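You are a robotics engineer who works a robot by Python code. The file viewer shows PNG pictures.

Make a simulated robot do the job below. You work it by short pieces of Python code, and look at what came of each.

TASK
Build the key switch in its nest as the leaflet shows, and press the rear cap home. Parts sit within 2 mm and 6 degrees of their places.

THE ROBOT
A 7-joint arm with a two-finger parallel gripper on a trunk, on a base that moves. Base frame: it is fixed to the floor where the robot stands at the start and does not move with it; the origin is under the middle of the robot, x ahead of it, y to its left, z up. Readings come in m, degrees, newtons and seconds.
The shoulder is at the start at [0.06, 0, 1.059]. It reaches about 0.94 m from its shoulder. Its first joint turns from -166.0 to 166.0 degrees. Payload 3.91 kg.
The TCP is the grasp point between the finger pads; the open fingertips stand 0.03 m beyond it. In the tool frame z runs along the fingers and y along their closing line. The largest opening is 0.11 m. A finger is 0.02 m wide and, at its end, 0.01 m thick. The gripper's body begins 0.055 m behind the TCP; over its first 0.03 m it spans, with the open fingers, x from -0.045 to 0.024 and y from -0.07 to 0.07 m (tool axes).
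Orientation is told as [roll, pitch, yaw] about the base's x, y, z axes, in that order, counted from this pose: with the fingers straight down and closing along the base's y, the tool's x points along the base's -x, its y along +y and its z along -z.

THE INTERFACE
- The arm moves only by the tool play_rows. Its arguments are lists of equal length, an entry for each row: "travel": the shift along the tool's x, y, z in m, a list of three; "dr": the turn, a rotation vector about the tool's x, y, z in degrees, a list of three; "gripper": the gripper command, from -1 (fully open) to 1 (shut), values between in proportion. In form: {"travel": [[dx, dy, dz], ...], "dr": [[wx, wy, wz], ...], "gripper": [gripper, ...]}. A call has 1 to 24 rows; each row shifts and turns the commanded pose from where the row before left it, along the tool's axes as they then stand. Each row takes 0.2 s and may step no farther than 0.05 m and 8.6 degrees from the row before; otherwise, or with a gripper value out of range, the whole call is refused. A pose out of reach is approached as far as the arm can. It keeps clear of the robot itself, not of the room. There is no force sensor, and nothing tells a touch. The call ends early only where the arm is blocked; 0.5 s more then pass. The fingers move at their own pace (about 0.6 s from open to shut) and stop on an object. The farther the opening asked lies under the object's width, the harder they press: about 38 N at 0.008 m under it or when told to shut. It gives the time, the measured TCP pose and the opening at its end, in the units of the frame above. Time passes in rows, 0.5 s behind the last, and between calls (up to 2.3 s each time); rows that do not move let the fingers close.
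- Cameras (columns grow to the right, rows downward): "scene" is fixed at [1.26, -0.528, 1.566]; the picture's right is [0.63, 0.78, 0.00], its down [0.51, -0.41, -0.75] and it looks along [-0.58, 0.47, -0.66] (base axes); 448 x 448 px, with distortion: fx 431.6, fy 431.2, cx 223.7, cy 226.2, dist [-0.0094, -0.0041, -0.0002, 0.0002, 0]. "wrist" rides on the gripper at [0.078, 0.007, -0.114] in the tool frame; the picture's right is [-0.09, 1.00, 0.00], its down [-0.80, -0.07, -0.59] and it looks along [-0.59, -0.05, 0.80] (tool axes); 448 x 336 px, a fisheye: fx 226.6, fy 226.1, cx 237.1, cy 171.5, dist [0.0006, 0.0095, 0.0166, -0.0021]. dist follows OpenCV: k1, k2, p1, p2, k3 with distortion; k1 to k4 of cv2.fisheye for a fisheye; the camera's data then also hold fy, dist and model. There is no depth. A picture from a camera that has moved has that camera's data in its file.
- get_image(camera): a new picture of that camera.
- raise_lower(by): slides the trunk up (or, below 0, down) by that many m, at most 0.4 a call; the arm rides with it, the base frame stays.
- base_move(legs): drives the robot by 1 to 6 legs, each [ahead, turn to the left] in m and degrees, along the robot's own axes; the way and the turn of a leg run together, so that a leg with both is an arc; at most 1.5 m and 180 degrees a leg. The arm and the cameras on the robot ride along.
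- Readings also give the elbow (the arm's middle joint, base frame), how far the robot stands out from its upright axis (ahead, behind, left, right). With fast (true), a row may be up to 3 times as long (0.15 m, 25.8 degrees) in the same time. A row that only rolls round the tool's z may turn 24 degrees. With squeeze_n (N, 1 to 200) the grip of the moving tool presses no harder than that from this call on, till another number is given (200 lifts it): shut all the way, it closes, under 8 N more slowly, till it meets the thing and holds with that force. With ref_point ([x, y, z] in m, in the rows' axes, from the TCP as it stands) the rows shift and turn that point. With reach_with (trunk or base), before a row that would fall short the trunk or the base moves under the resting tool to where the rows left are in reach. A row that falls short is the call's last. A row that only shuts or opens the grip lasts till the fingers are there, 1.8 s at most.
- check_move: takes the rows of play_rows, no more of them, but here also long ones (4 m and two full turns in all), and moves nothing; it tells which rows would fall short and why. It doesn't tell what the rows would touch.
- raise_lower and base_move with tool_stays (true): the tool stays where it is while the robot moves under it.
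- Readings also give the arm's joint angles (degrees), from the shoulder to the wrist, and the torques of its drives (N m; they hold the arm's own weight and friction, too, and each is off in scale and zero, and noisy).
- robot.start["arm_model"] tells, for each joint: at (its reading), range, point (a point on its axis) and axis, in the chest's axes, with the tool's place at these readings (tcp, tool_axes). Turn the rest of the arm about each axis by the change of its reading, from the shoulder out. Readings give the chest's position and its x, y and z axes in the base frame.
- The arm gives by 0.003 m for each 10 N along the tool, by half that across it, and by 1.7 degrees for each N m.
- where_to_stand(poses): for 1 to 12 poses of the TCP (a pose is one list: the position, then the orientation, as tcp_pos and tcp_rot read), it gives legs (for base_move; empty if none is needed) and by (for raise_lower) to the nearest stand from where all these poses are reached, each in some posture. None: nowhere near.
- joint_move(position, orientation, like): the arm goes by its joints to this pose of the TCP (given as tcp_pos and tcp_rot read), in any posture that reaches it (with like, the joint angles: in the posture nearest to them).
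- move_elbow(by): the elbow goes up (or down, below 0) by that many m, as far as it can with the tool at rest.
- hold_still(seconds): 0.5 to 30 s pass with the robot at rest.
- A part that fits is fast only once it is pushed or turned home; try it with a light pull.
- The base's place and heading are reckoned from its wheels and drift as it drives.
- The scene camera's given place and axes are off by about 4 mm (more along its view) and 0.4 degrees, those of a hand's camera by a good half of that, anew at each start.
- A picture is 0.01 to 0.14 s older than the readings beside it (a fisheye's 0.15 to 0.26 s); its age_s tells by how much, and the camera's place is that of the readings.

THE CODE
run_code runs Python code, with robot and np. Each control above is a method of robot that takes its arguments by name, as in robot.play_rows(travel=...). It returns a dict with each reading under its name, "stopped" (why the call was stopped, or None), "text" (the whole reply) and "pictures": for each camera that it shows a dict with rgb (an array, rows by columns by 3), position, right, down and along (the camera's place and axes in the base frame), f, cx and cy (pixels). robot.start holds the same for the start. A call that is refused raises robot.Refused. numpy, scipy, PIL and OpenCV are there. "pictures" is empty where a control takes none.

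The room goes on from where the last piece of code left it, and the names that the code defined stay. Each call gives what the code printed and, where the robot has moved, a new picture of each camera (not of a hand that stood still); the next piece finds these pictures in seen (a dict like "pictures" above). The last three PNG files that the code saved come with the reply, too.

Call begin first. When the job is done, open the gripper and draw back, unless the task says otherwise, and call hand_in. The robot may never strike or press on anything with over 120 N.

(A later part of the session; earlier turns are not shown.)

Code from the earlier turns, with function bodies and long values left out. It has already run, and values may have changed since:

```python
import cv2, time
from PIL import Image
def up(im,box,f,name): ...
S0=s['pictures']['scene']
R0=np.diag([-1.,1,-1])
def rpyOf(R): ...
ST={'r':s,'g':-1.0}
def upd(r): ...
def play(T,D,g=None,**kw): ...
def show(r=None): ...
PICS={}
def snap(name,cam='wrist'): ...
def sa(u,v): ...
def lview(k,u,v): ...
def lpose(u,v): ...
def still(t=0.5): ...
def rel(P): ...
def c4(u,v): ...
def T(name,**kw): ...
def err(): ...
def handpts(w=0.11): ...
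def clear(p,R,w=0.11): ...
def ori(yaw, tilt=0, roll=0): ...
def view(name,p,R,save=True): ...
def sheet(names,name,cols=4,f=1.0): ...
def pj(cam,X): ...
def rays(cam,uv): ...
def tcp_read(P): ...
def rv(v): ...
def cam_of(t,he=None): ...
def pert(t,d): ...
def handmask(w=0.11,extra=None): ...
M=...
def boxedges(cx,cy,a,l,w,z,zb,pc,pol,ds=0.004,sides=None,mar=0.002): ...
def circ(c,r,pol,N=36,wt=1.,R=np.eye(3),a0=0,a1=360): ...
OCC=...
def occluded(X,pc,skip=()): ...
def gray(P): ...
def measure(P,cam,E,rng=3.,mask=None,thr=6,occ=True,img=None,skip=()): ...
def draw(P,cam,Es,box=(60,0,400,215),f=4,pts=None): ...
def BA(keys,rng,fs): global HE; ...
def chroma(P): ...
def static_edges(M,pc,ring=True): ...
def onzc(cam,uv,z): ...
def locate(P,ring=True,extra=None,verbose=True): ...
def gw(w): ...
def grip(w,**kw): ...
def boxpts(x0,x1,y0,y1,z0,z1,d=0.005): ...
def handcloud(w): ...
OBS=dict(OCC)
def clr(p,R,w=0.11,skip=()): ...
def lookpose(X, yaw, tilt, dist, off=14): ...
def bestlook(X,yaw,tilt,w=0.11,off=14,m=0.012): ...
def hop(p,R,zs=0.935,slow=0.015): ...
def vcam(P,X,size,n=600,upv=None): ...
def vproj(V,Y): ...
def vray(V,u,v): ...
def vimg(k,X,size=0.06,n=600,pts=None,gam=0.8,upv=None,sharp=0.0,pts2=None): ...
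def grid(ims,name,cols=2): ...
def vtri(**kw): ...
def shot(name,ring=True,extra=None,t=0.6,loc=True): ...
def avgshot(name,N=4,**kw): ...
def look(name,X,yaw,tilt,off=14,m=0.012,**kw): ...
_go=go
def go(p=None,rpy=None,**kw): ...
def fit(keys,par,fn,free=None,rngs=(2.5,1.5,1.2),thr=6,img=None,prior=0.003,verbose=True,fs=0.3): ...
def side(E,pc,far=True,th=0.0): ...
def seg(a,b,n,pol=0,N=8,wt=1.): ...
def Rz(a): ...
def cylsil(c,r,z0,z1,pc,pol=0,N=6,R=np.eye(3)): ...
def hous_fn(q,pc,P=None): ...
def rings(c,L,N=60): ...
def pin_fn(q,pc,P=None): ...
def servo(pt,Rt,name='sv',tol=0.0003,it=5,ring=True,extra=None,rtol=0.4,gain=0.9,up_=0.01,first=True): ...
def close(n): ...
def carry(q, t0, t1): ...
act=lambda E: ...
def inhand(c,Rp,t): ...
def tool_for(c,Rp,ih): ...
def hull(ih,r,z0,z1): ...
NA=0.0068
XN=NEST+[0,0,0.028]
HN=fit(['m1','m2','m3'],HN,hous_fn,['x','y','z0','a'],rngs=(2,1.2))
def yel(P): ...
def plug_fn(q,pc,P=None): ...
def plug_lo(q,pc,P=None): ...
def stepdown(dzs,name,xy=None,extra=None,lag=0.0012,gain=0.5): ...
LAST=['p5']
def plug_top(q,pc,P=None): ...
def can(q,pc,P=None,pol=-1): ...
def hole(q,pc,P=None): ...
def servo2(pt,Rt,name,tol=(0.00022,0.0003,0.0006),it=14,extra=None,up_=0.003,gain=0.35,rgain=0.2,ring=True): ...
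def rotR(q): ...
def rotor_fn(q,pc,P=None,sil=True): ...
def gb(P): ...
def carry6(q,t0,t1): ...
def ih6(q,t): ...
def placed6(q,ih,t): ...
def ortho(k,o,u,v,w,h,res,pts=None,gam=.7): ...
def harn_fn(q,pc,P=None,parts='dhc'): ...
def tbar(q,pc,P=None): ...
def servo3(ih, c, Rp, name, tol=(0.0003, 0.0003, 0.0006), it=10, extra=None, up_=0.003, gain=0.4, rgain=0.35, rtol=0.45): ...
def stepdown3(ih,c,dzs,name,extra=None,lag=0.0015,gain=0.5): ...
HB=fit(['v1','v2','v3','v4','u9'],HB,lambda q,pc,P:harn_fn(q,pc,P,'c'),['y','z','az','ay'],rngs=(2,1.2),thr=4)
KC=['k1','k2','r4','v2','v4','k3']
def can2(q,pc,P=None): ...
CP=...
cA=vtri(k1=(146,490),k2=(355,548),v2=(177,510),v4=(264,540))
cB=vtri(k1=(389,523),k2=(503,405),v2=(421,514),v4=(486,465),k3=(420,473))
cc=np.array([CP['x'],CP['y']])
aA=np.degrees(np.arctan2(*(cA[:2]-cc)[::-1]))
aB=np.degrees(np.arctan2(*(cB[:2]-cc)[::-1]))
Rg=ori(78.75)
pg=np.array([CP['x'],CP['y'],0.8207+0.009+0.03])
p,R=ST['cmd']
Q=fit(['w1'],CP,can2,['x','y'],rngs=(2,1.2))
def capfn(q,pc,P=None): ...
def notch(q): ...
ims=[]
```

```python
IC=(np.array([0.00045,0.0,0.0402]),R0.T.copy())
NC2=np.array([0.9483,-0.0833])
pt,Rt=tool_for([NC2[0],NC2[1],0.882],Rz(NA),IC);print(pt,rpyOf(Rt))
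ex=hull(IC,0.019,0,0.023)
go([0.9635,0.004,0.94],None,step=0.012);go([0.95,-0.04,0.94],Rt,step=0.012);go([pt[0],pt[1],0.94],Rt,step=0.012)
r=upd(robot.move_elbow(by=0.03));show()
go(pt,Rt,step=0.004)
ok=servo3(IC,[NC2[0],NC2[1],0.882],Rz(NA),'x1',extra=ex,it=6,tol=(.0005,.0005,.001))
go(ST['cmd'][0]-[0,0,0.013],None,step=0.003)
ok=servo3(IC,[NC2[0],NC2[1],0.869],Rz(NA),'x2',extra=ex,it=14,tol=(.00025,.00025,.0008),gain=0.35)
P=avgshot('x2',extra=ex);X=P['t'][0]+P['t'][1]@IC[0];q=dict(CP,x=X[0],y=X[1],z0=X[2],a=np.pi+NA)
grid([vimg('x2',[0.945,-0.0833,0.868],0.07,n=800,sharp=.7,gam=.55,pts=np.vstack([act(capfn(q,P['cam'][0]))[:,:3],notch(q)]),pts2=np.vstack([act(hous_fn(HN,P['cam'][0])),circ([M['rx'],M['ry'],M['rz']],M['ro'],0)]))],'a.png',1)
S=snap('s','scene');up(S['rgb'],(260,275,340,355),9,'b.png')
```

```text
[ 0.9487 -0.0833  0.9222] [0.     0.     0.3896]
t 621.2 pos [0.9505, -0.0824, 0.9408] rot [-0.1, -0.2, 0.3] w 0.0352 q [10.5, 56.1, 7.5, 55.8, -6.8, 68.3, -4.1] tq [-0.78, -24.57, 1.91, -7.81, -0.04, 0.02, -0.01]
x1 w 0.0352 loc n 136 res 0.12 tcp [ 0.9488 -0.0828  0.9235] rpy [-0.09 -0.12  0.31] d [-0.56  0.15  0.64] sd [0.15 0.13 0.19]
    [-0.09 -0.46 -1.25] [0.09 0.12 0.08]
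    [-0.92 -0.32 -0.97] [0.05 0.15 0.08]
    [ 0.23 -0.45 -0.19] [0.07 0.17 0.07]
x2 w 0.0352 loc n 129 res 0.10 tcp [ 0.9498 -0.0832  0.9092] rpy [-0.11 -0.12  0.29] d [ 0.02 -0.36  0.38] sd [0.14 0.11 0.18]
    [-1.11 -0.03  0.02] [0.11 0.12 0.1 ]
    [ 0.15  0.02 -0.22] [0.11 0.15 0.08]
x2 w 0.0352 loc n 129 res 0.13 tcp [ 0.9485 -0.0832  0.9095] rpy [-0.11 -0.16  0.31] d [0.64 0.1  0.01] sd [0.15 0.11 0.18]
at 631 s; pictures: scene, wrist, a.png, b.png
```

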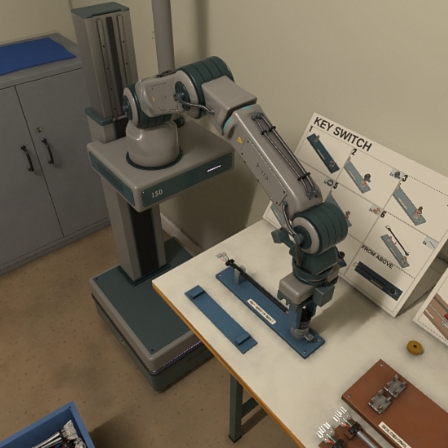

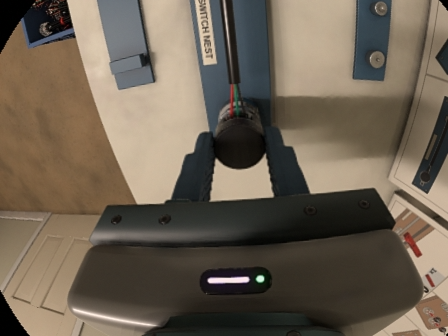

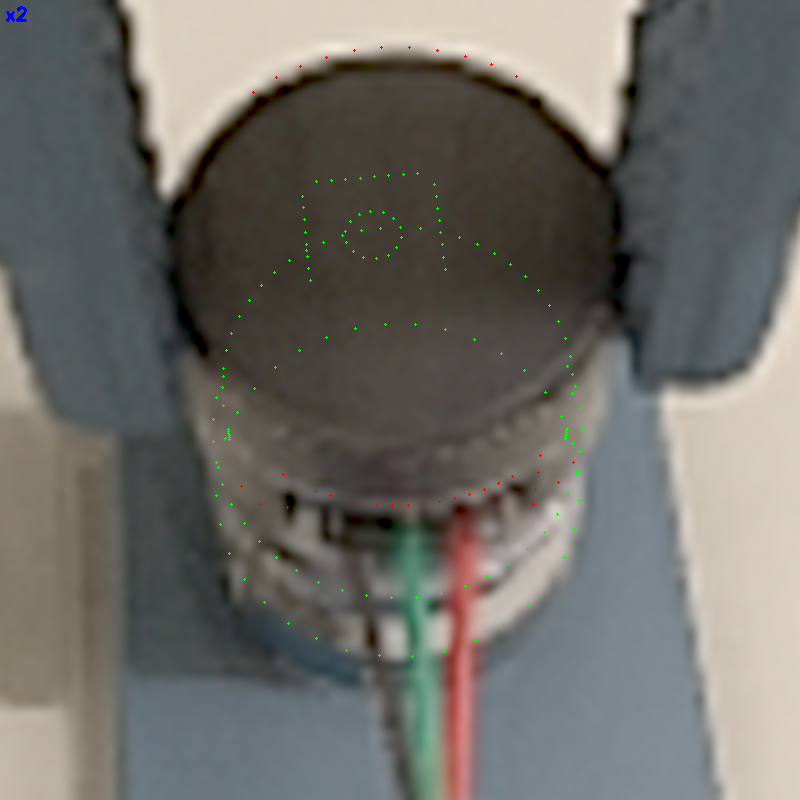

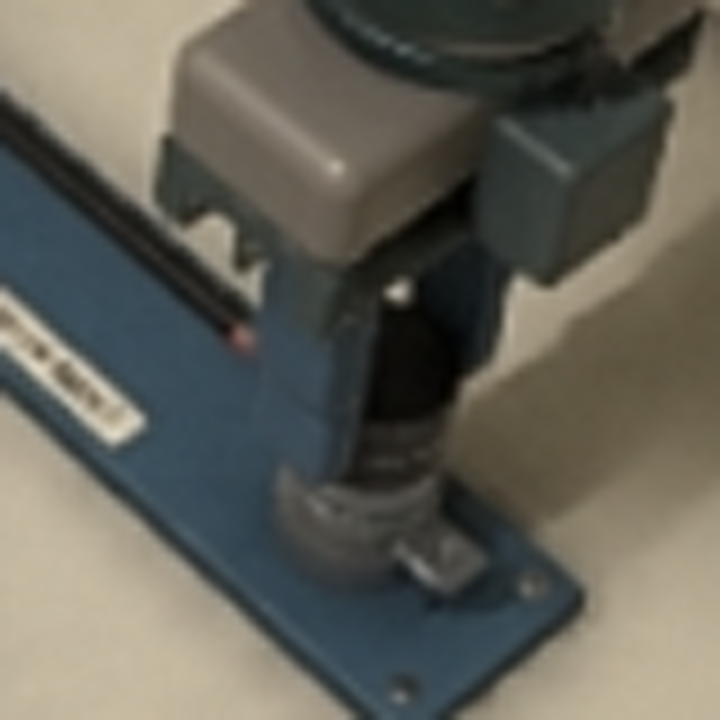

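```python
LAST[0]='x2'
P=stepdown3(IC,NC2,[0.0025,0.0015,0.0015,0.0015,0.0015,0.0015,0.0015,0.0015,0.0015],'x3',extra=ex,lag=0.002)
def capview(k,name='a.png'):
    P=PICS[k];X=P['t'][0]+P['t'][1]@IC[0];q=dict(CP,x=X[0],y=X[1],z0=X[2],a=np.pi+NA)
    return vimg(k,[0.945,-0.0833,0.865],0.06,n=700,sharp=.7,gam=.55,pts=np.vstack([act(capfn(q,P['cam'][0]))[:,:3],notch(q)]),pts2=circ([M['rx'],M['ry'],M['rz']],M['ro'],0))
grid([capview(LAST[0])],'a.png',1)
S=snap('s','scene');up(S['rgb'],(260,275,340,355),9,'b.png')
```

```text
x30 part [ 0.947  -0.0834  0.8669] tcp z 0.9071 rpy [-0.11 -0.15  0.32] lag 0.12 tq [-0.42, -24.44, 1.29, -7.6, -0.05, -0.01, -0.01]
x31 part [ 0.9477 -0.0827  0.8652] tcp z 0.9054 rpy [-0.09 -0.15  0.28] lag -0.11 tq [-0.41, -24.7, 2.14, -7.62, -0.05, 0.0, -0.01]
x32 part [ 0.9486 -0.0832  0.8642] tcp z 0.9044 rpy [-0.13 -0.16  0.31] lag 0.39 tq [-0.57, -24.6, 1.6, -7.52, -0.06, 0.03, -0.02]
x33 part [ 0.9485 -0.0834  0.8623] tcp z 0.9025 rpy [-0.08 -0.15  0.3 ] lag 0.06 tq [-0.53, -24.96, 1.79, -7.54, -0.1, -0.02, -0.04]
x34 part [ 0.9483 -0.0836  0.8607] tcp z 0.9009 rpy [-0.08 -0.16  0.3 ] lag -0.10 tq [-0.29, -24.96, 1.73, -7.52, -0.1, -0.03, 0.0]
x35 part [ 0.9484 -0.0836  0.8596] tcp z 0.8998 rpy [-0.09 -0.15  0.28] lag 0.31 tq [-0.58, -24.65, 1.72, -7.38, -0.05, -0.05, -0.01]
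x36 part [ 0.9482 -0.0842  0.8581] tcp z 0.8983 rpy [-0.09 -0.13  0.29] lag 0.28 tq [-0.89, -24.74, 1.69, -7.56, -0.08, 0.0, -0.01]
x37 part [ 0.9482 -0.0841  0.857 ] tcp z 0.8972 rpy [-0.1  -0.17  0.33] lag 0.71 tq [-0.51, -24.73, 1.5, -7.58, -0.08, -0.02, 0.0]
x38 part [ 0.9479 -0.0837  0.8569] tcp z 0.8971 rpy [-0.12 -0.37  0.28] lag 2.11 tq [-0.86, -22.39, 1.85, -5.87, 0.05, 0.14, -0.03]
at 641 s; pictures: scene, wrist, a.png, b.png
```

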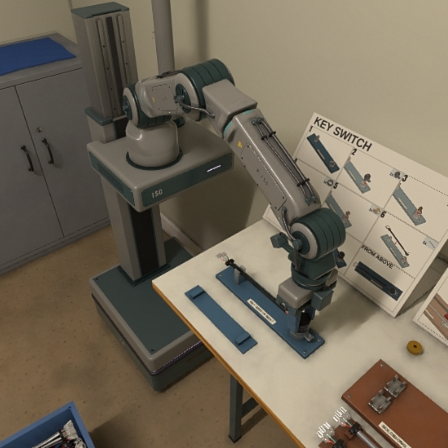

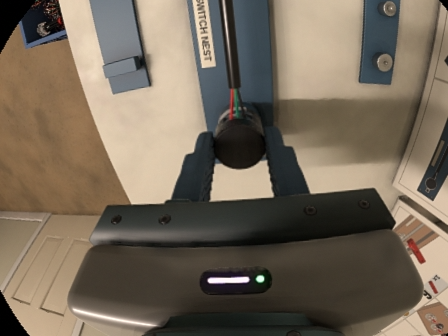

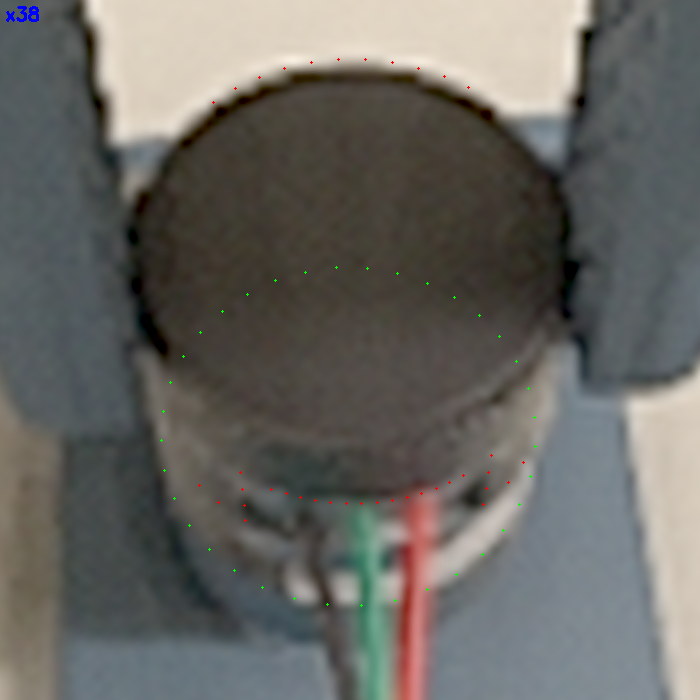

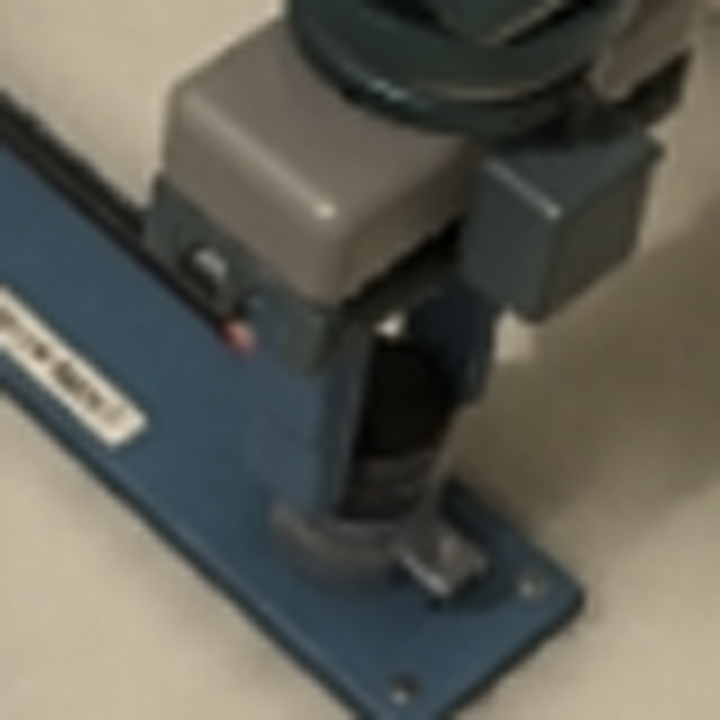

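```python
P=stepdown3(IC,NC2,[0.0015]*5,'x4',extra=ex,lag=0.02,gain=0.0)
print('F ~',(P['tq'][1]+24.8)/0.67)
grid([capview('x38'),capview(LAST[0])],'a.png',2)
```

```text
!! off [ 0.3 -1.1  5.1] [-0.2 -0.5 -0.2] time: 641.6
tcp_pos: [0.9485, -0.0839, 0.8967]
tcp_rot: [-0.1, -0.4, 0.3]
width: 0.0352
joint angles: [10.5, 58.8, 7.1, 58.1, -6.9, 63.2, -4.1]
joint torques: [-0.35, -19.44, 1.76, -5.69, 0.03, -0.21,
x40 part [ 0.948  -0.0837  0.8568] tcp z 0.8970 rpy [-0.04 -0.35  0.28] lag 1.44 tq [-0.94, -19.79, 1.74, -5.55, 0.0, -0.18, -0.02]
!! off [ 0.4 -1.1  6.6] [-0.1 -0.5 -0.2] time: 642.6
tcp_pos: [0.9486, -0.0839, 0.8967]
tcp_rot: [0.0, -0.4, 0.3]
width: 0.0352
joint angles: [10.5, 58.8, 7.2, 58.1, -6.9, 63.2, -4.1]
joint torques: [-0.29, -18.19, 1.31, -5.13, 0.02, -0.13, 
x41 part [ 0.9481 -0.0837  0.8568] tcp z 0.8970 rpy [-0.02 -0.36  0.28] lag 2.94 tq [-0.91, -19.02, 1.5, -5.03, -0.07, -0.26, -0.06]
!! off [ 0.1 -1.1  8.2] [-0.2 -0.7 -0.2] time: 643.7
tcp_pos: [0.9483, -0.0839, 0.8968]
tcp_rot: [-0.1, -0.6, 0.3]
width: 0.0352
joint angles: [10.5, 58.7, 7.1, 58.4, -6.9, 62.9, -4.0]
joint torques: [-1.37, -16.91, 1.32, -4.44, 0.03, 0.27, 
x42 part [ 0.9478 -0.0836  0.857 ] tcp z 0.8972 rpy [-0.2  -0.47  0.27] lag 4.64 tq [-1.34, -17.52, 1.75, -4.17, 0.15, 0.03, -0.01]
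!! off [-1.9 -0.8  9.9] [-0.1 -0.3 -0.2] time: 644.7
tcp_pos: [0.9463, -0.0836, 0.897]
tcp_rot: [0.0, -0.2, 0.3]
width: 0.0352
joint angles: [10.4, 59.0, 7.1, 57.8, -6.9, 63.4, -4.0]
joint torques: [-2.24, -15.45, 2.06, -3.85, 0.18, -0.61, 0
x43 part [ 0.948  -0.0836  0.8569] tcp z 0.8971 rpy [-0.16 -0.22  0.27] lag 6.03 tq [-1.61, -16.0, 1.9, -3.72, 0.25, -0.6, -0.02]
!! off [-1.9 -0.8 11.4] [-0.2 -0.3 -0.2] time: 645.7
tcp_pos: [0.9463, -0.0836, 0.897]
tcp_rot: [-0.1, -0.2, 0.3]
width: 0.0352
joint angles: [10.4, 59.0, 7.1, 57.7, -6.9, 63.5, -4.0]
joint torques: [-1.59, -14.12, 1.95, -3.65, 0.21, -0.66, 
x44 part [ 0.948  -0.0836  0.8569] tcp z 0.8971 rpy [-0.17 -0.22  0.27] lag 7.53 tq [-1.63, -14.76, 2.26, -3.4, 0.21, -0.78, -0.03]
F ~ 14.985074626865671
at 646 s; pictures: scene, wrist, a.png
```

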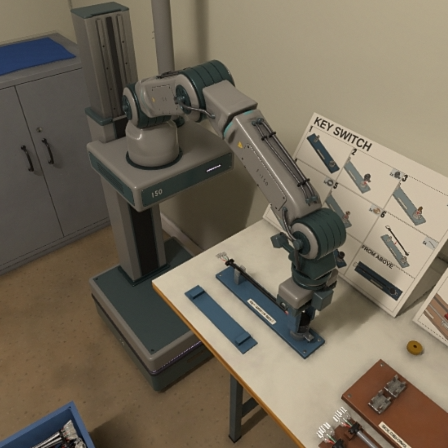

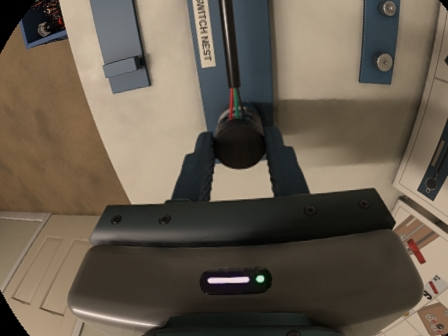

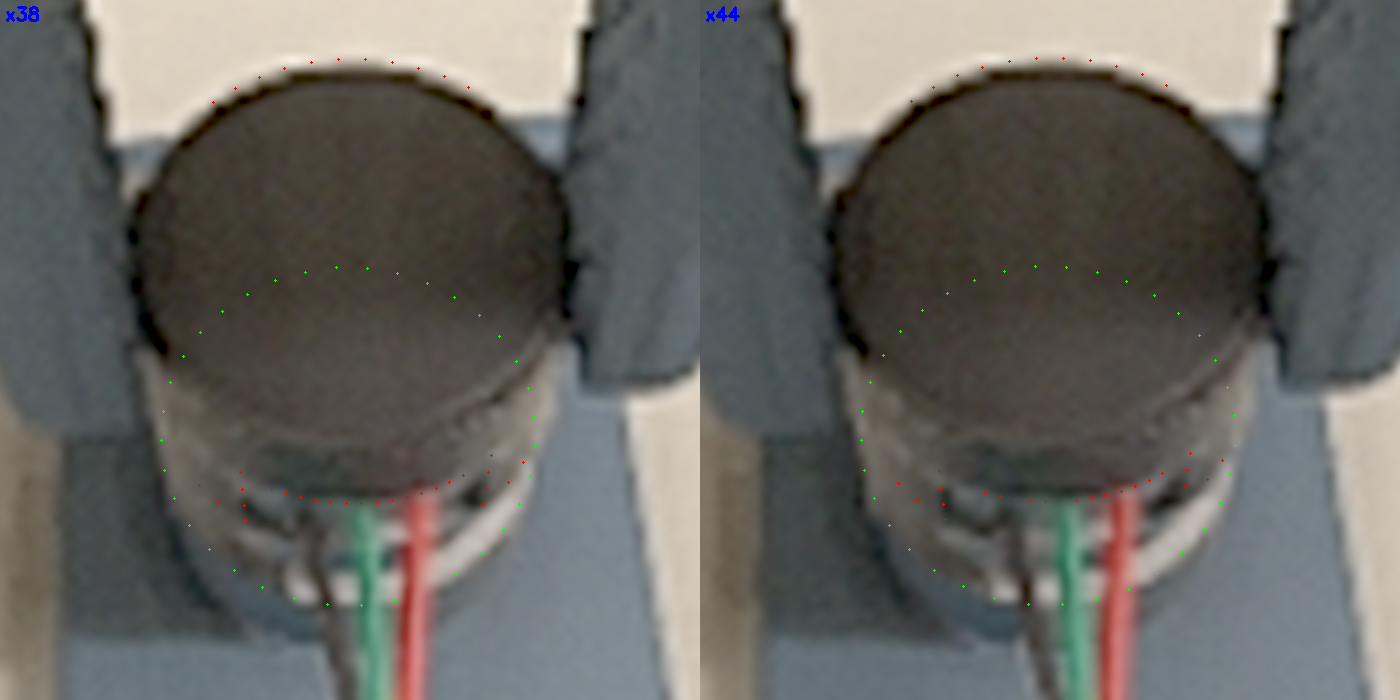

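```python
go_chk=go;go=_go
P=stepdown3(IC,NC2,[0.002]*4,'x5',extra=ex,lag=0.02,gain=0.0)
print('F ~',(P['tq'][1]+24.8)/0.67,ST['cmd'][0])
still(0.5)
c=ST['cmd'][0].copy();c[2]=0.8960
go(c,None,step=0.003);go=go_chk
P=avgshot('x6',extra=ex);print(P['tq'],P['t'][0]+P['t'][1]@IC[0])
go(ST['cmd'][0]+[0,0,0.0035],None,step=0.001)
P=avgshot('x7',extra=ex);print(P['tq'],P['t'][0]+P['t'][1]@IC[0])
def capview2(k):
    P=PICS[k];X=P['t'][0]+P['t'][1]@IC[0]
    return vimg(k,X+[-0.008,0,0.002],0.045,n=700,sharp=.7,gam=.55)
grid([capview2(k) for k in('x35','x34','x6','x7')],'a.png',2)
```

```text
x50 part [ 0.9481 -0.0836  0.8569] tcp z 0.8971 rpy [-0.17 -0.32  0.27] lag 1.98 tq [-1.47, -12.58, 1.78, -2.57, 0.23, -0.79, -0.02]
x51 part [ 0.9482 -0.0836  0.8568] tcp z 0.8970 rpy [-0.19 -0.44  0.26] lag 3.85 tq [-0.88, -10.37, 1.31, -1.19, 0.07, -0.71, -0.02]
x52 part [ 0.9482 -0.0837  0.8569] tcp z 0.8971 rpy [-0.24 -0.87  0.27] lag 5.94 tq [-1.2, -8.3, 1.14, -0.28, 0.14, -0.27, -0.01]
x53 part [ 0.9484 -0.0837  0.8556] tcp z 0.8958 rpy [-0.29 -0.89  0.27] lag 6.72 tq [-1.4, -6.74, 1.8, 0.63, 0.22, -0.26, 0.02]
F ~ 26.955223880597018 [ 0.9482 -0.0828  0.8776]
x6 w 0.0353 loc n 121 res 0.09 tcp [ 0.9491 -0.0833  0.8968] rpy [-0.08 -0.07  0.29] d [-0.53  0.2   0.52] sd [0.13 0.1  0.17]
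[-0.49, -24.9, 1.57, -7.7, -0.07, -0.07, -0.06] [ 0.9487 -0.0833  0.8566]
x7 w 0.0353 loc n 124 res 0.10 tcp [ 0.9493 -0.0831  0.9006] rpy [-0.1  -0.06  0.29] d [-0.37 -0.35  0.08] sd [0.14 0.11 0.17]
[-0.39, -24.84, 1.79, -7.86, -0.05, 0.0, -0.04] [ 0.9489 -0.0832  0.8604]
at 656 s; pictures: scene, wrist, a.png
```

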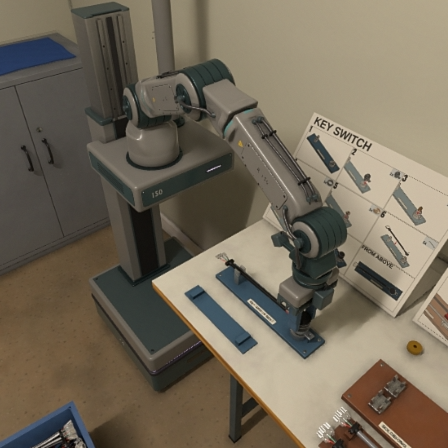

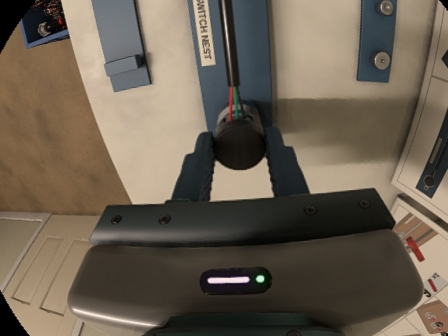

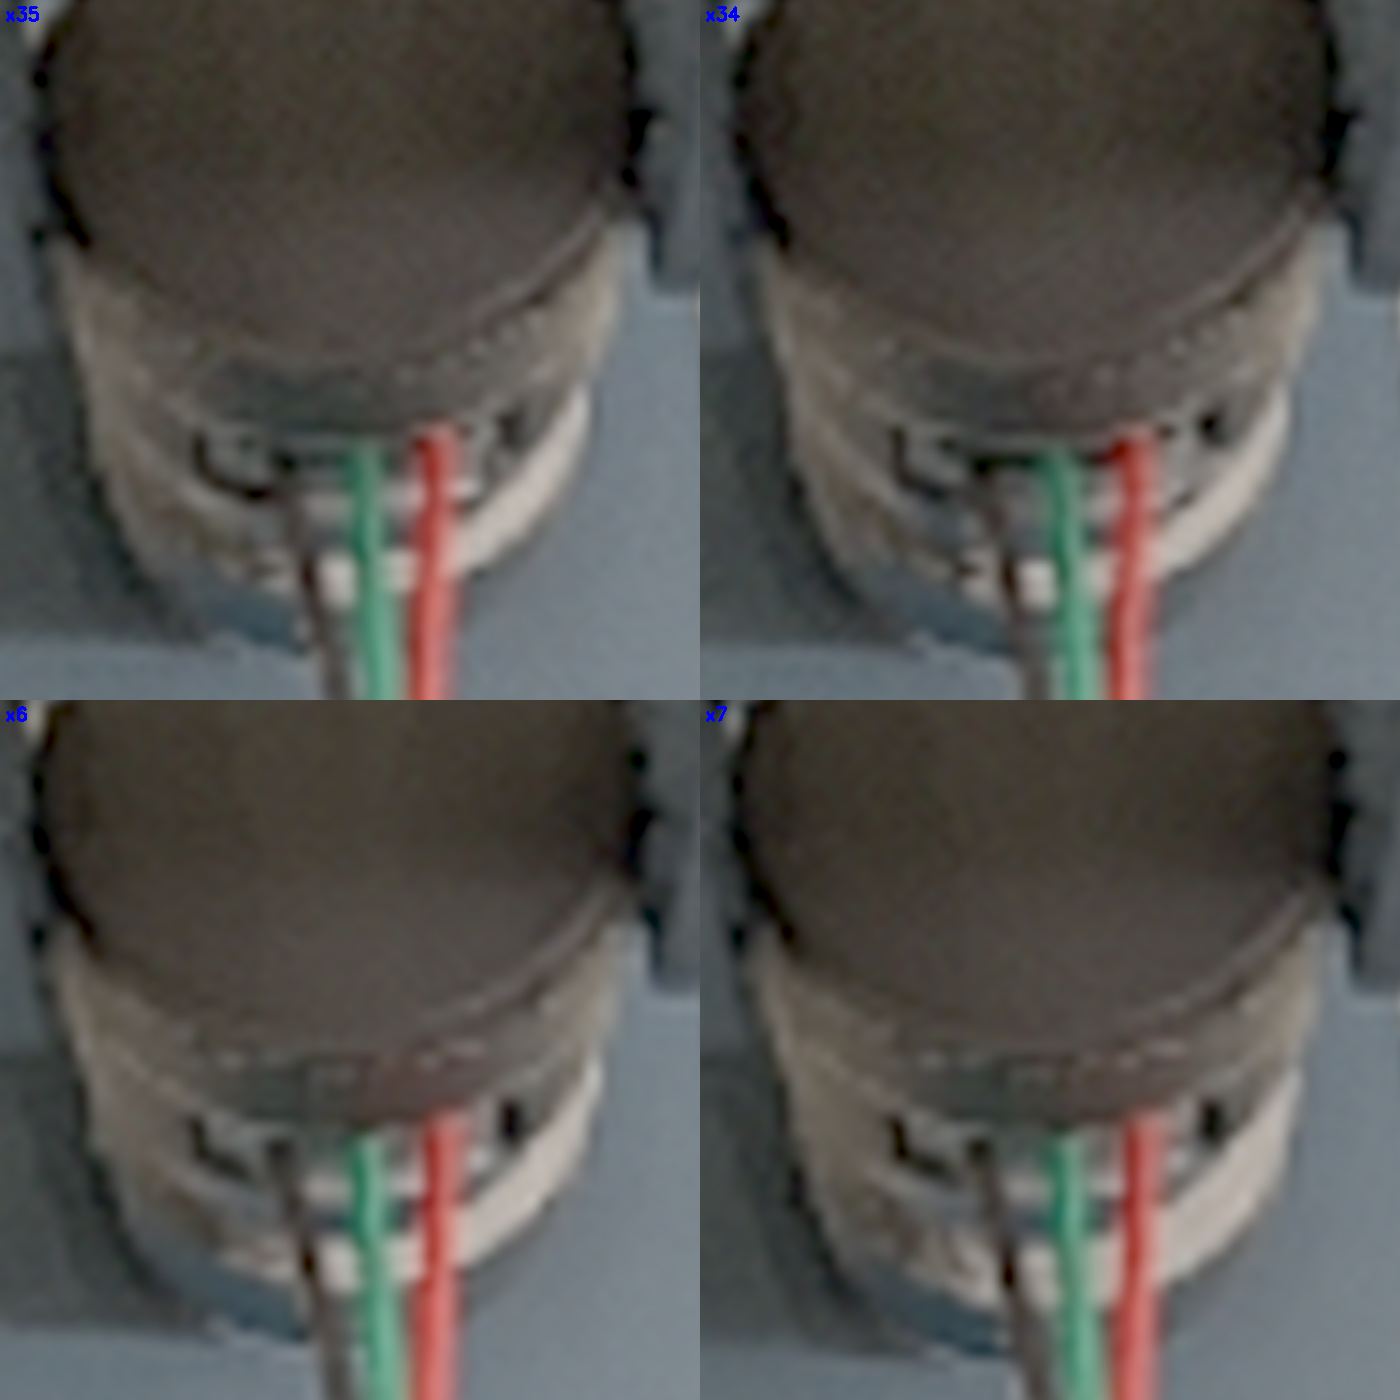

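```python
c=ST['cmd'][0].copy();c[0]-=0.0005;c[2]=0.8925
go(c,None,step=0.001)
P=avgshot('x8',extra=ex);print(P['tq'],P['t'][0])
grip(0.045);grip(0.055)
go(ST['cmd'][0]+[0,0,0.045],None,step=0.008)
OBS['hous']=OCC['hous']=(0.948,-0.0833,0.019,0.843,0.881)
grip(0.11);go([0.93,-0.05,0.945],ori(60))
look('y1',XN+[0,0,.004],90,48);look('y2',XN+[0,0,.004],25,40);look('y3',XN+[0,0,.004],130,40)
CN=dict(CP,x=NC2[0],y=NC2[1],z0=0.8567,a=np.pi+NA)
def captop(q,pc,P=None):
    E=can2(q,pc);E[16:64,10]=0;E[:,9]=1;return E
CN=fit(['y1','y2','y3'],CN,captop,['x','y','z0'],rngs=(2,1.2))
grid([vimg(k,[0.948,-0.0833,0.858],0.07,n=600,sharp=.7,gam=.55) for k in('y1','y2','y3')]+[vimg(k,[0.948,-0.0833,0.858],0.07,n=600,sharp=.7,gam=.55,pts=np.vstack([act(can2(CN,PICS[k]['cam'][0]))[:,:3],notch(CN)]),pts2=act(hous_fn(HN,PICS[k]['cam'][0]))) for k in('y1','y2','y3')],'a.png',3)
```

```text
x8 w 0.0353 loc n 119 res 0.11 tcp [ 0.9483 -0.083   0.896 ] rpy [-0.17 -0.6   0.29] d [0.41 0.01 0.58] sd [0.14 0.1  0.17]
[-0.44, -21.78, 1.37, -5.12, -0.06, 0.74, -0.07] [ 0.9483 -0.083   0.896 ]
width 0.0444
width 0.0556
width 0.1096
y1 w 0.1096 loc n 80 res 0.10 tcp [ 0.9529 -0.0226  0.8882] rpy [  0.18 -47.74  89.93] d [-0.24  1.2   0.27] sd [0.14 0.24 0.13]
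y2 w 0.1096 loc n 60 res 0.18 tcp [ 0.9956 -0.0674  0.8888] rpy [ -0.23 -40.12  25.14] d [ 0.64 -0.58  0.29] sd [0.17 0.17 0.2 ]
!! off [12.4  0.7  0.9] [  0.   -0.3 -26.6] time: 677.6
tcp_pos: [0.9559, -0.068, 0.9359]
tcp_rot: [-0.4, -39.9, 103.7]
width: 0.1096
joint angles: [19.0, 83.1, 39.2, 11.4, -2.0, 104.1, -111.3]
joint torques: [-0.26, -27.11, 3.27, -6.09, 0.62, 
!! off [11.3  1.3  0.3] [  0.   -0.3 -26.9] time: 678.4
tcp_pos: [0.9548, -0.0674, 0.9137]
tcp_rot: [-0.4, -39.9, 103.4]
width: 0.1096
joint angles: [20.5, 82.5, 37.6, 17.0, -0.7, 100.0, -112.3]
joint torques: [-0.32, -26.95, 3.46, -5.9, 0.55, 
y3 w 0.1096 loc n 183 res 0.25 tcp [ 0.9553 -0.067   0.9144] rpy [ -0.36 -40.02 103.53] d [0.18 0.11 0.07] sd [0.12 0.17 0.16]
x=947.44(0.04) y=-82.83(0.04) z0=857.37(0.05) | n [18, 41, 39] res [0.46, 0.2, 0.6]
at 679 s; pictures: scene, wrist, a.png
```

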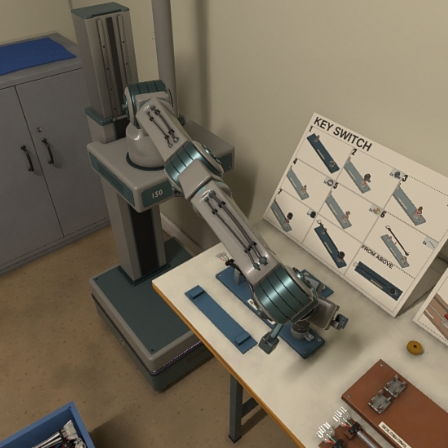

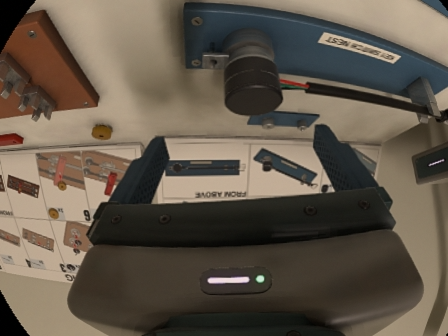

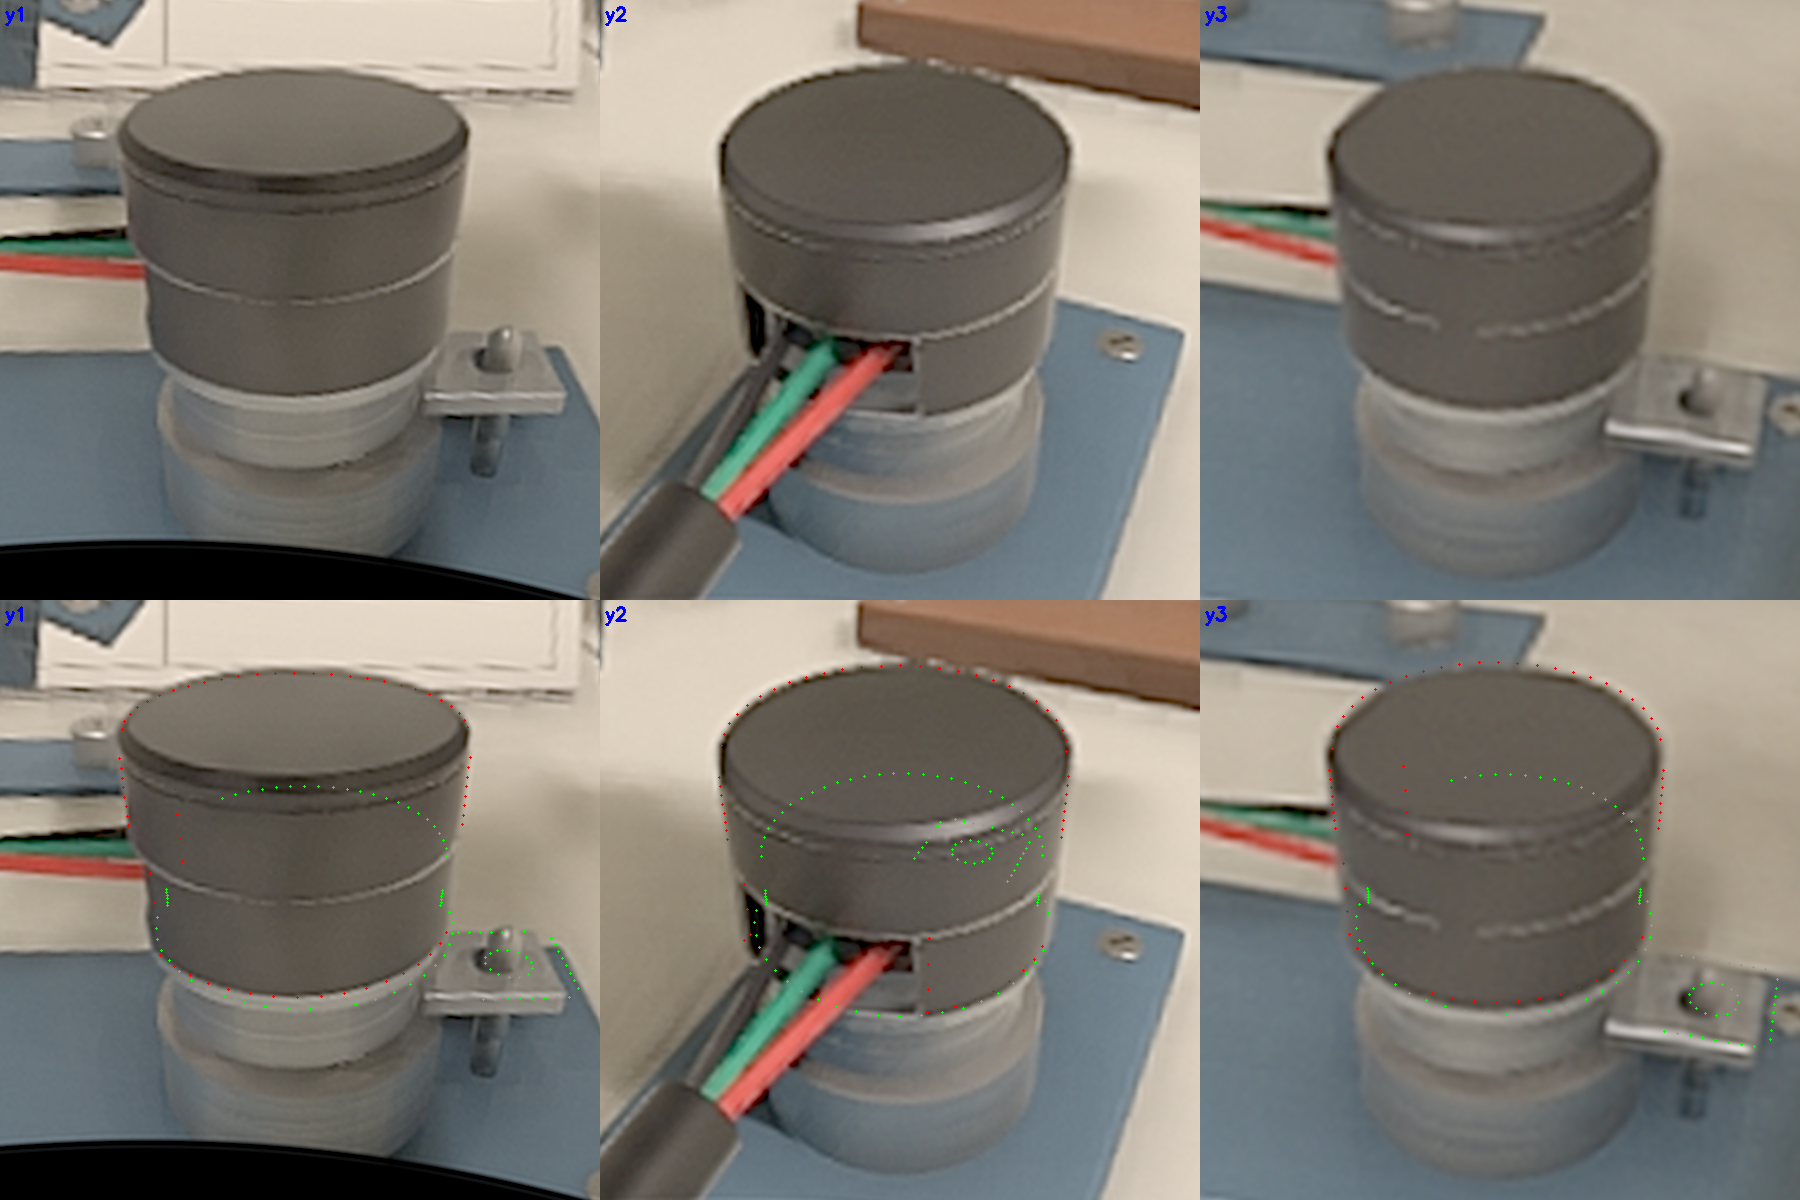

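```python
ST['cmd']=PICS['y3']['t']
go(ST['cmd'][0]+[-0.01,0,0.03],None,step=0.01);go([0.92,-0.06,0.95],ori(60));go([0.93,-0.07,0.95],ori(0));still();print(err())
r=upd(robot.move_elbow(by=0.06));show()
play([[0,0,0]],[[0,0,0]],1.0,squeeze_n=30);still(0.8)
Rt=ori(0.4);pt=np.array([0.9480,-0.0831,0.8798+0.03+0.004])
go(pt+[0,0,0.015],Rt,step=0.01);go(pt,Rt,step=0.004)
ex=hull((np.array([0,0,0.034]),np.eye(3)),0.02,0,0.035)
servo2(pt,Rt,'z1',tol=(0.0005,0.0005,0.001),it=6,extra=ex,rgain=.5)
tip=(np.array([0,0,0.03]),np.eye(3))
go=_go
P=stepdown3(tip,pt,[0.003,0.002]+[0.003]*7,'z2',extra=ex,lag=0.03,gain=0.0)
print('F ~',(P['tq'][1]+24.8)/0.67)
still(0.5)
c=ST['cmd'][0].copy();c[2]=0.913;go(c,None,step=0.004);go=go_chk
go(c+[0,0,0.03],None,step=0.01);show();print(err())
```

```text
(array([ 1.6, -1.3,  0. ]), array([-0.1993,  0.4003, -0.1993]))
t 685.3 pos [0.9317, -0.0713, 0.95] rot [-0.2, 0.4, -0.2] w 0.1096 q [8.4, 52.0, 4.4, 62.3, -4.0, 66.2, -4.0] tq [-0.37, -23.48, 1.39, -7.75, -0.03, 0.01, -0.03]
z1 w 0.0001 loc n 130 res 0.13 tcp [ 0.9481 -0.0843  0.9143] rpy [-0.52  0.07  0.37] d [0.99 0.04 0.31] sd [0.17 0.12 0.19]
OK after 2 [ 0.03 -0.    0.16] [-0.19 -0.25 -0.05]
z20 part [ 0.9478 -0.083   0.8814] tcp z 0.9114 rpy [0.2  0.14 0.43] lag 0.76 tq [-0.59, -24.76, 1.29, -7.44, -0.07, 0.0, -0.04]
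z21 part [ 0.9478 -0.0833  0.8804] tcp z 0.9104 rpy [ 0.21 -0.02  0.44] lag 1.75 tq [0.06, -22.66, 0.73, -6.63, -0.17, 0.08, -0.03]
z22 part [ 0.9479 -0.0832  0.8801] tcp z 0.9101 rpy [ 0.19 -0.04  0.4 ] lag 4.42 tq [0.2, -18.5, 0.47, -4.83, -0.26, 0.05, -0.07]
z23 part [ 0.948  -0.0831  0.8801] tcp z 0.9101 rpy [ 0.17 -0.02  0.39] lag 7.44 tq [-0.2, -16.85, 1.03, -4.24, -0.15, -0.34, -0.03]
z24 part [ 0.9481 -0.0831  0.88  ] tcp z 0.9100 rpy [ 0.12 -0.06  0.38] lag 10.34 tq [-0.86, -13.72, 0.92, -3.14, -0.06, -0.5, -0.01]
z25 part [ 0.9479 -0.083   0.8801] tcp z 0.9101 rpy [ 0.07 -0.43  0.4 ] lag 13.42 tq [-0.94, -10.41, 1.19, -1.19, 0.05, -0.3, -0.04]
z26 part [ 0.9481 -0.083   0.88  ] tcp z 0.9100 rpy [ 0.05 -0.3   0.4 ] lag 16.34 tq [-0.38, -8.41, 0.67, -0.61, 0.01, -0.69, -0.02]
z27 part [ 0.9481 -0.0831  0.8799] tcp z 0.9099 rpy [ 0.09 -0.39  0.44] lag 19.29 tq [-0.04, -5.12, 0.7, 0.73, -0.05, -0.9, -0.04]
z28 part [ 0.948  -0.0831  0.8799] tcp z 0.9099 rpy [ 0.11 -0.53  0.42] lag 22.27 tq [-0.6, -0.76, 0.14, 2.52, -0.22, -0.99, -0.01]
F ~ 35.88059701492537
t 709.6 pos [0.9485, -0.083, 0.9434] rot [0.2, 0.2, 0.4] w 0.0001 q [9.2, 55.9, 4.4, 55.7, -3.7, 68.8, -5.8] tq [-1.0, -24.56, 1.39, -7.39, -0.03, 0.06, 0.0]
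(array([ 1.8375, -0.7366,  0.4   ]), array([ 0.0292,  0.33  , -0.0159]))
at 710 s; pictures: scene, wrist
```

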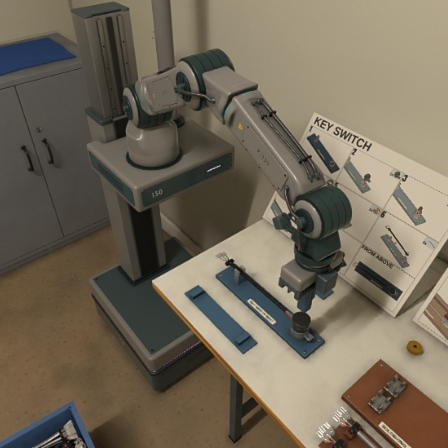

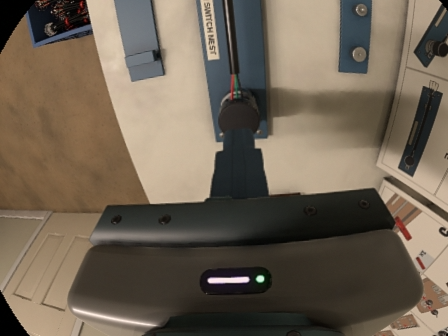

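```python
grip(0.11);still(0.5)
look('z3',XN+[0,0,.004],0,42,m=0.014);look('z4',XN+[0,0,.004],35,42,m=0.014);look('z5',XN+[0,0,.004],90,45,m=0.014);look('z6',XN+[0,0,.02],60,0,off=2,m=0.014)
look('z7',[0.83,-0.084,0.865],90,0,off=4,m=0.03)
CN=fit(['z3','z4','z5','z6'],CN,captop,['x','y','z0'],rngs=(2,1.2))
HB=fit(['z7','z5','z6'],HB,lambda q,pc,P:harn_fn(q,pc,P,'c'),['y','az'],rngs=(2,1.2),thr=4)
grid([vimg(k,[0.948,-0.0833,0.860],0.06,n=700,sharp=.7,gam=.55,pts=notch(CN),pts2=None if k in('z3','z4') else act(hous_fn(HN,PICS[k]['cam'][0]))) for k in('z3','z4','z5','z6')],'a.png',2)
Image.fromarray(ortho('z7',[0.68,-0.044,0.864],[1,0,0],[0,-1,0],0.32,0.08,0.00022)).save('b.png')
```

```text
width 0.1099
z3 w 0.1099 loc n 67 res 0.12 tcp [ 0.9898 -0.0901  0.8939] rpy [ -0.3  -41.57   0.43] d [-0.   -0.14  1.1 ] sd [0.32 0.12 0.28]
z4 w 0.1099 loc n 76 res 0.14 tcp [ 0.9966 -0.0572  0.8857] rpy [ -0.21 -41.78  35.1 ] d [ 0.21 -0.36 -0.08] sd [0.15 0.14 0.16]
z5 w 0.1099 loc n 76 res 0.08 tcp [ 0.9541 -0.0222  0.8844] rpy [  0.39 -44.6   89.55] d [-0.53  1.51  0.25] sd [0.14 0.24 0.14]
z6 w 0.1099 loc n 101 res 0.08 tcp [ 0.992  -0.0211  0.8679] rpy [ 0.03  0.18 59.94] d [ 0.5  -0.11 -0.24] sd [0.12 0.08 0.16]
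z7 w 0.1099 loc n 178 res 0.18 tcp [ 0.8358 -0.0142  0.8831] rpy [ 0.04 -0.09 89.78] d [ 0.55 -0.83  0.33] sd [0.12 0.08 0.14]
x=947.18(0.04) y=-82.99(0.03) z0=857.70(0.03) | n [42, 40, 30, 21] res [0.17, 0.32, 0.77, 0.85]
y=-82.75(0.09) az=0.28(0.04) | n [71, 16, 0] res [0.16, 0.49, None]
at 733 s; pictures: scene, wrist, a.png, b.png
```

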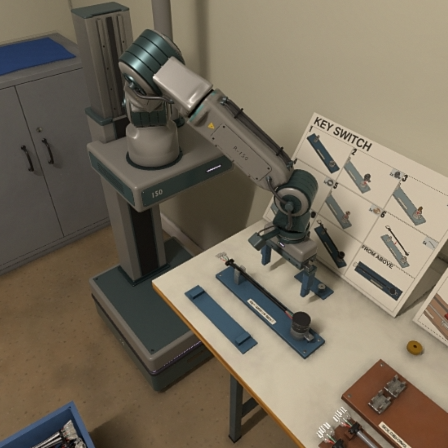

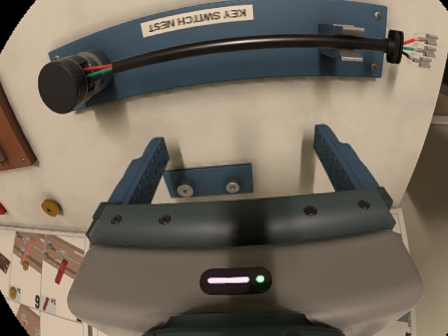

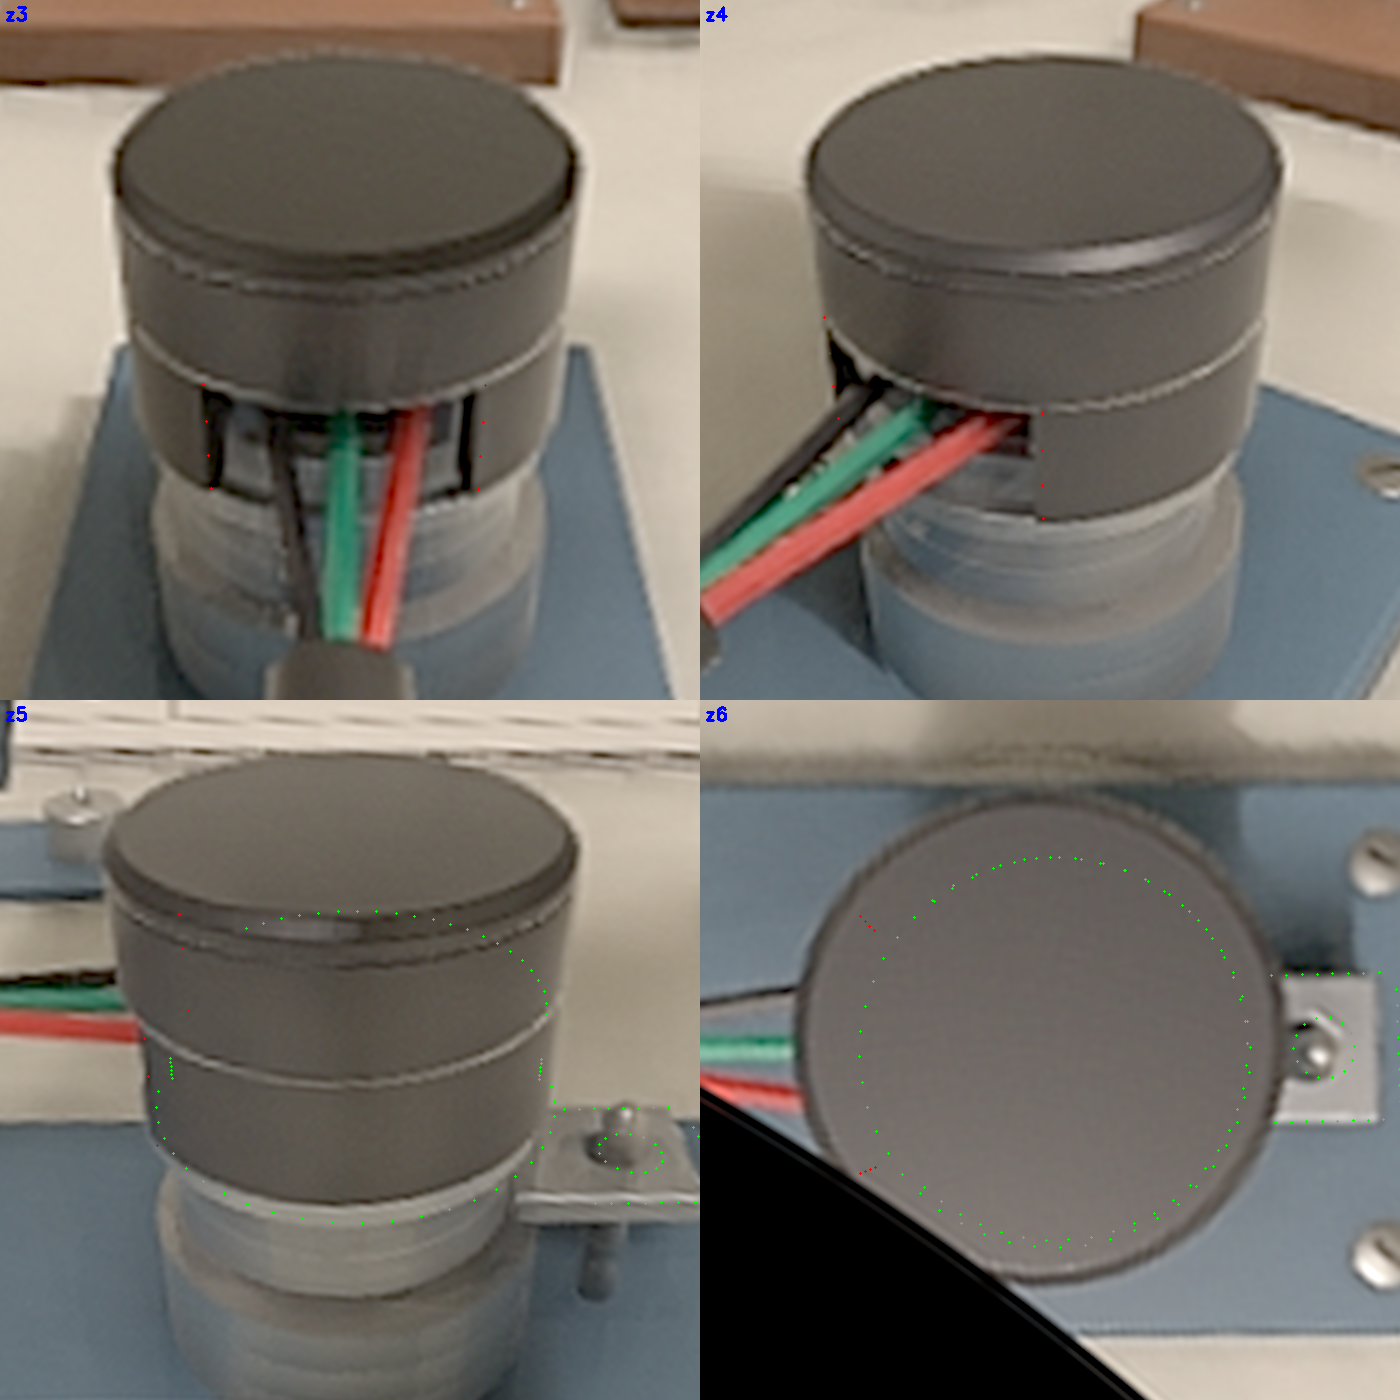

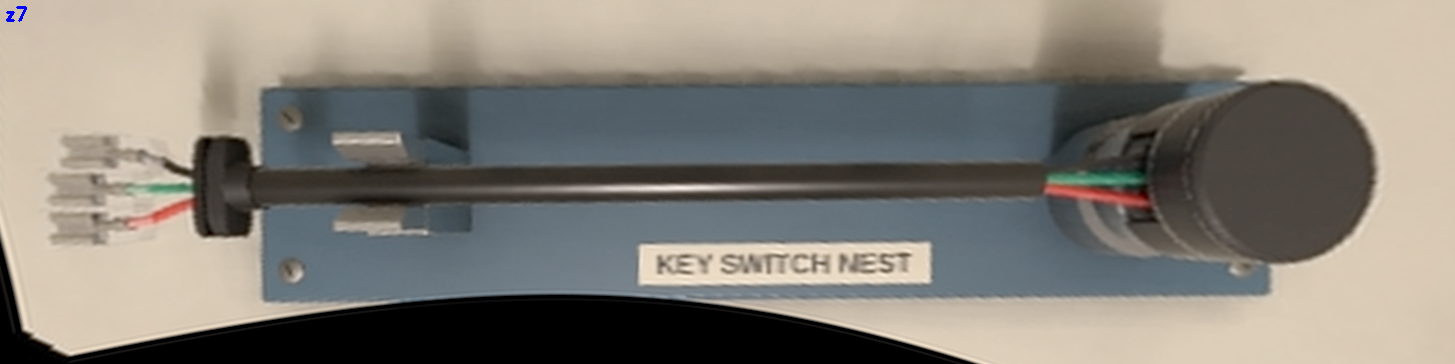

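```python
p,R=ST['cmd'];go([p[0],p[1],0.98],R,step=0.02);go([0.72,-0.08,1.08],ori(0),step=0.03);go([0.58,-0.2,1.13],ori(0),step=0.03);still(2);show()
S=snap('send','scene')
a=np.hstack([cv2.resize(x['rgb'][100:448,140:448],None,fx=2.4,fy=2.4,interpolation=cv2.INTER_CUBIC) for x in (S0,S)])
Image.fromarray(a).save('a.png')
```

```text
t 741.1 pos [0.5813, -0.202, 1.1291] rot [0.0, 0.0, -0.1] w 0.1099 q [59.2, -1.6, 24.8, 115.1, 0.8, 66.4, -34.7] tq [-0.58, -7.33, 0.68, -7.84, -0.04, 0.0, -0.04]
at 741 s; pictures: scene, wrist, a.png
```

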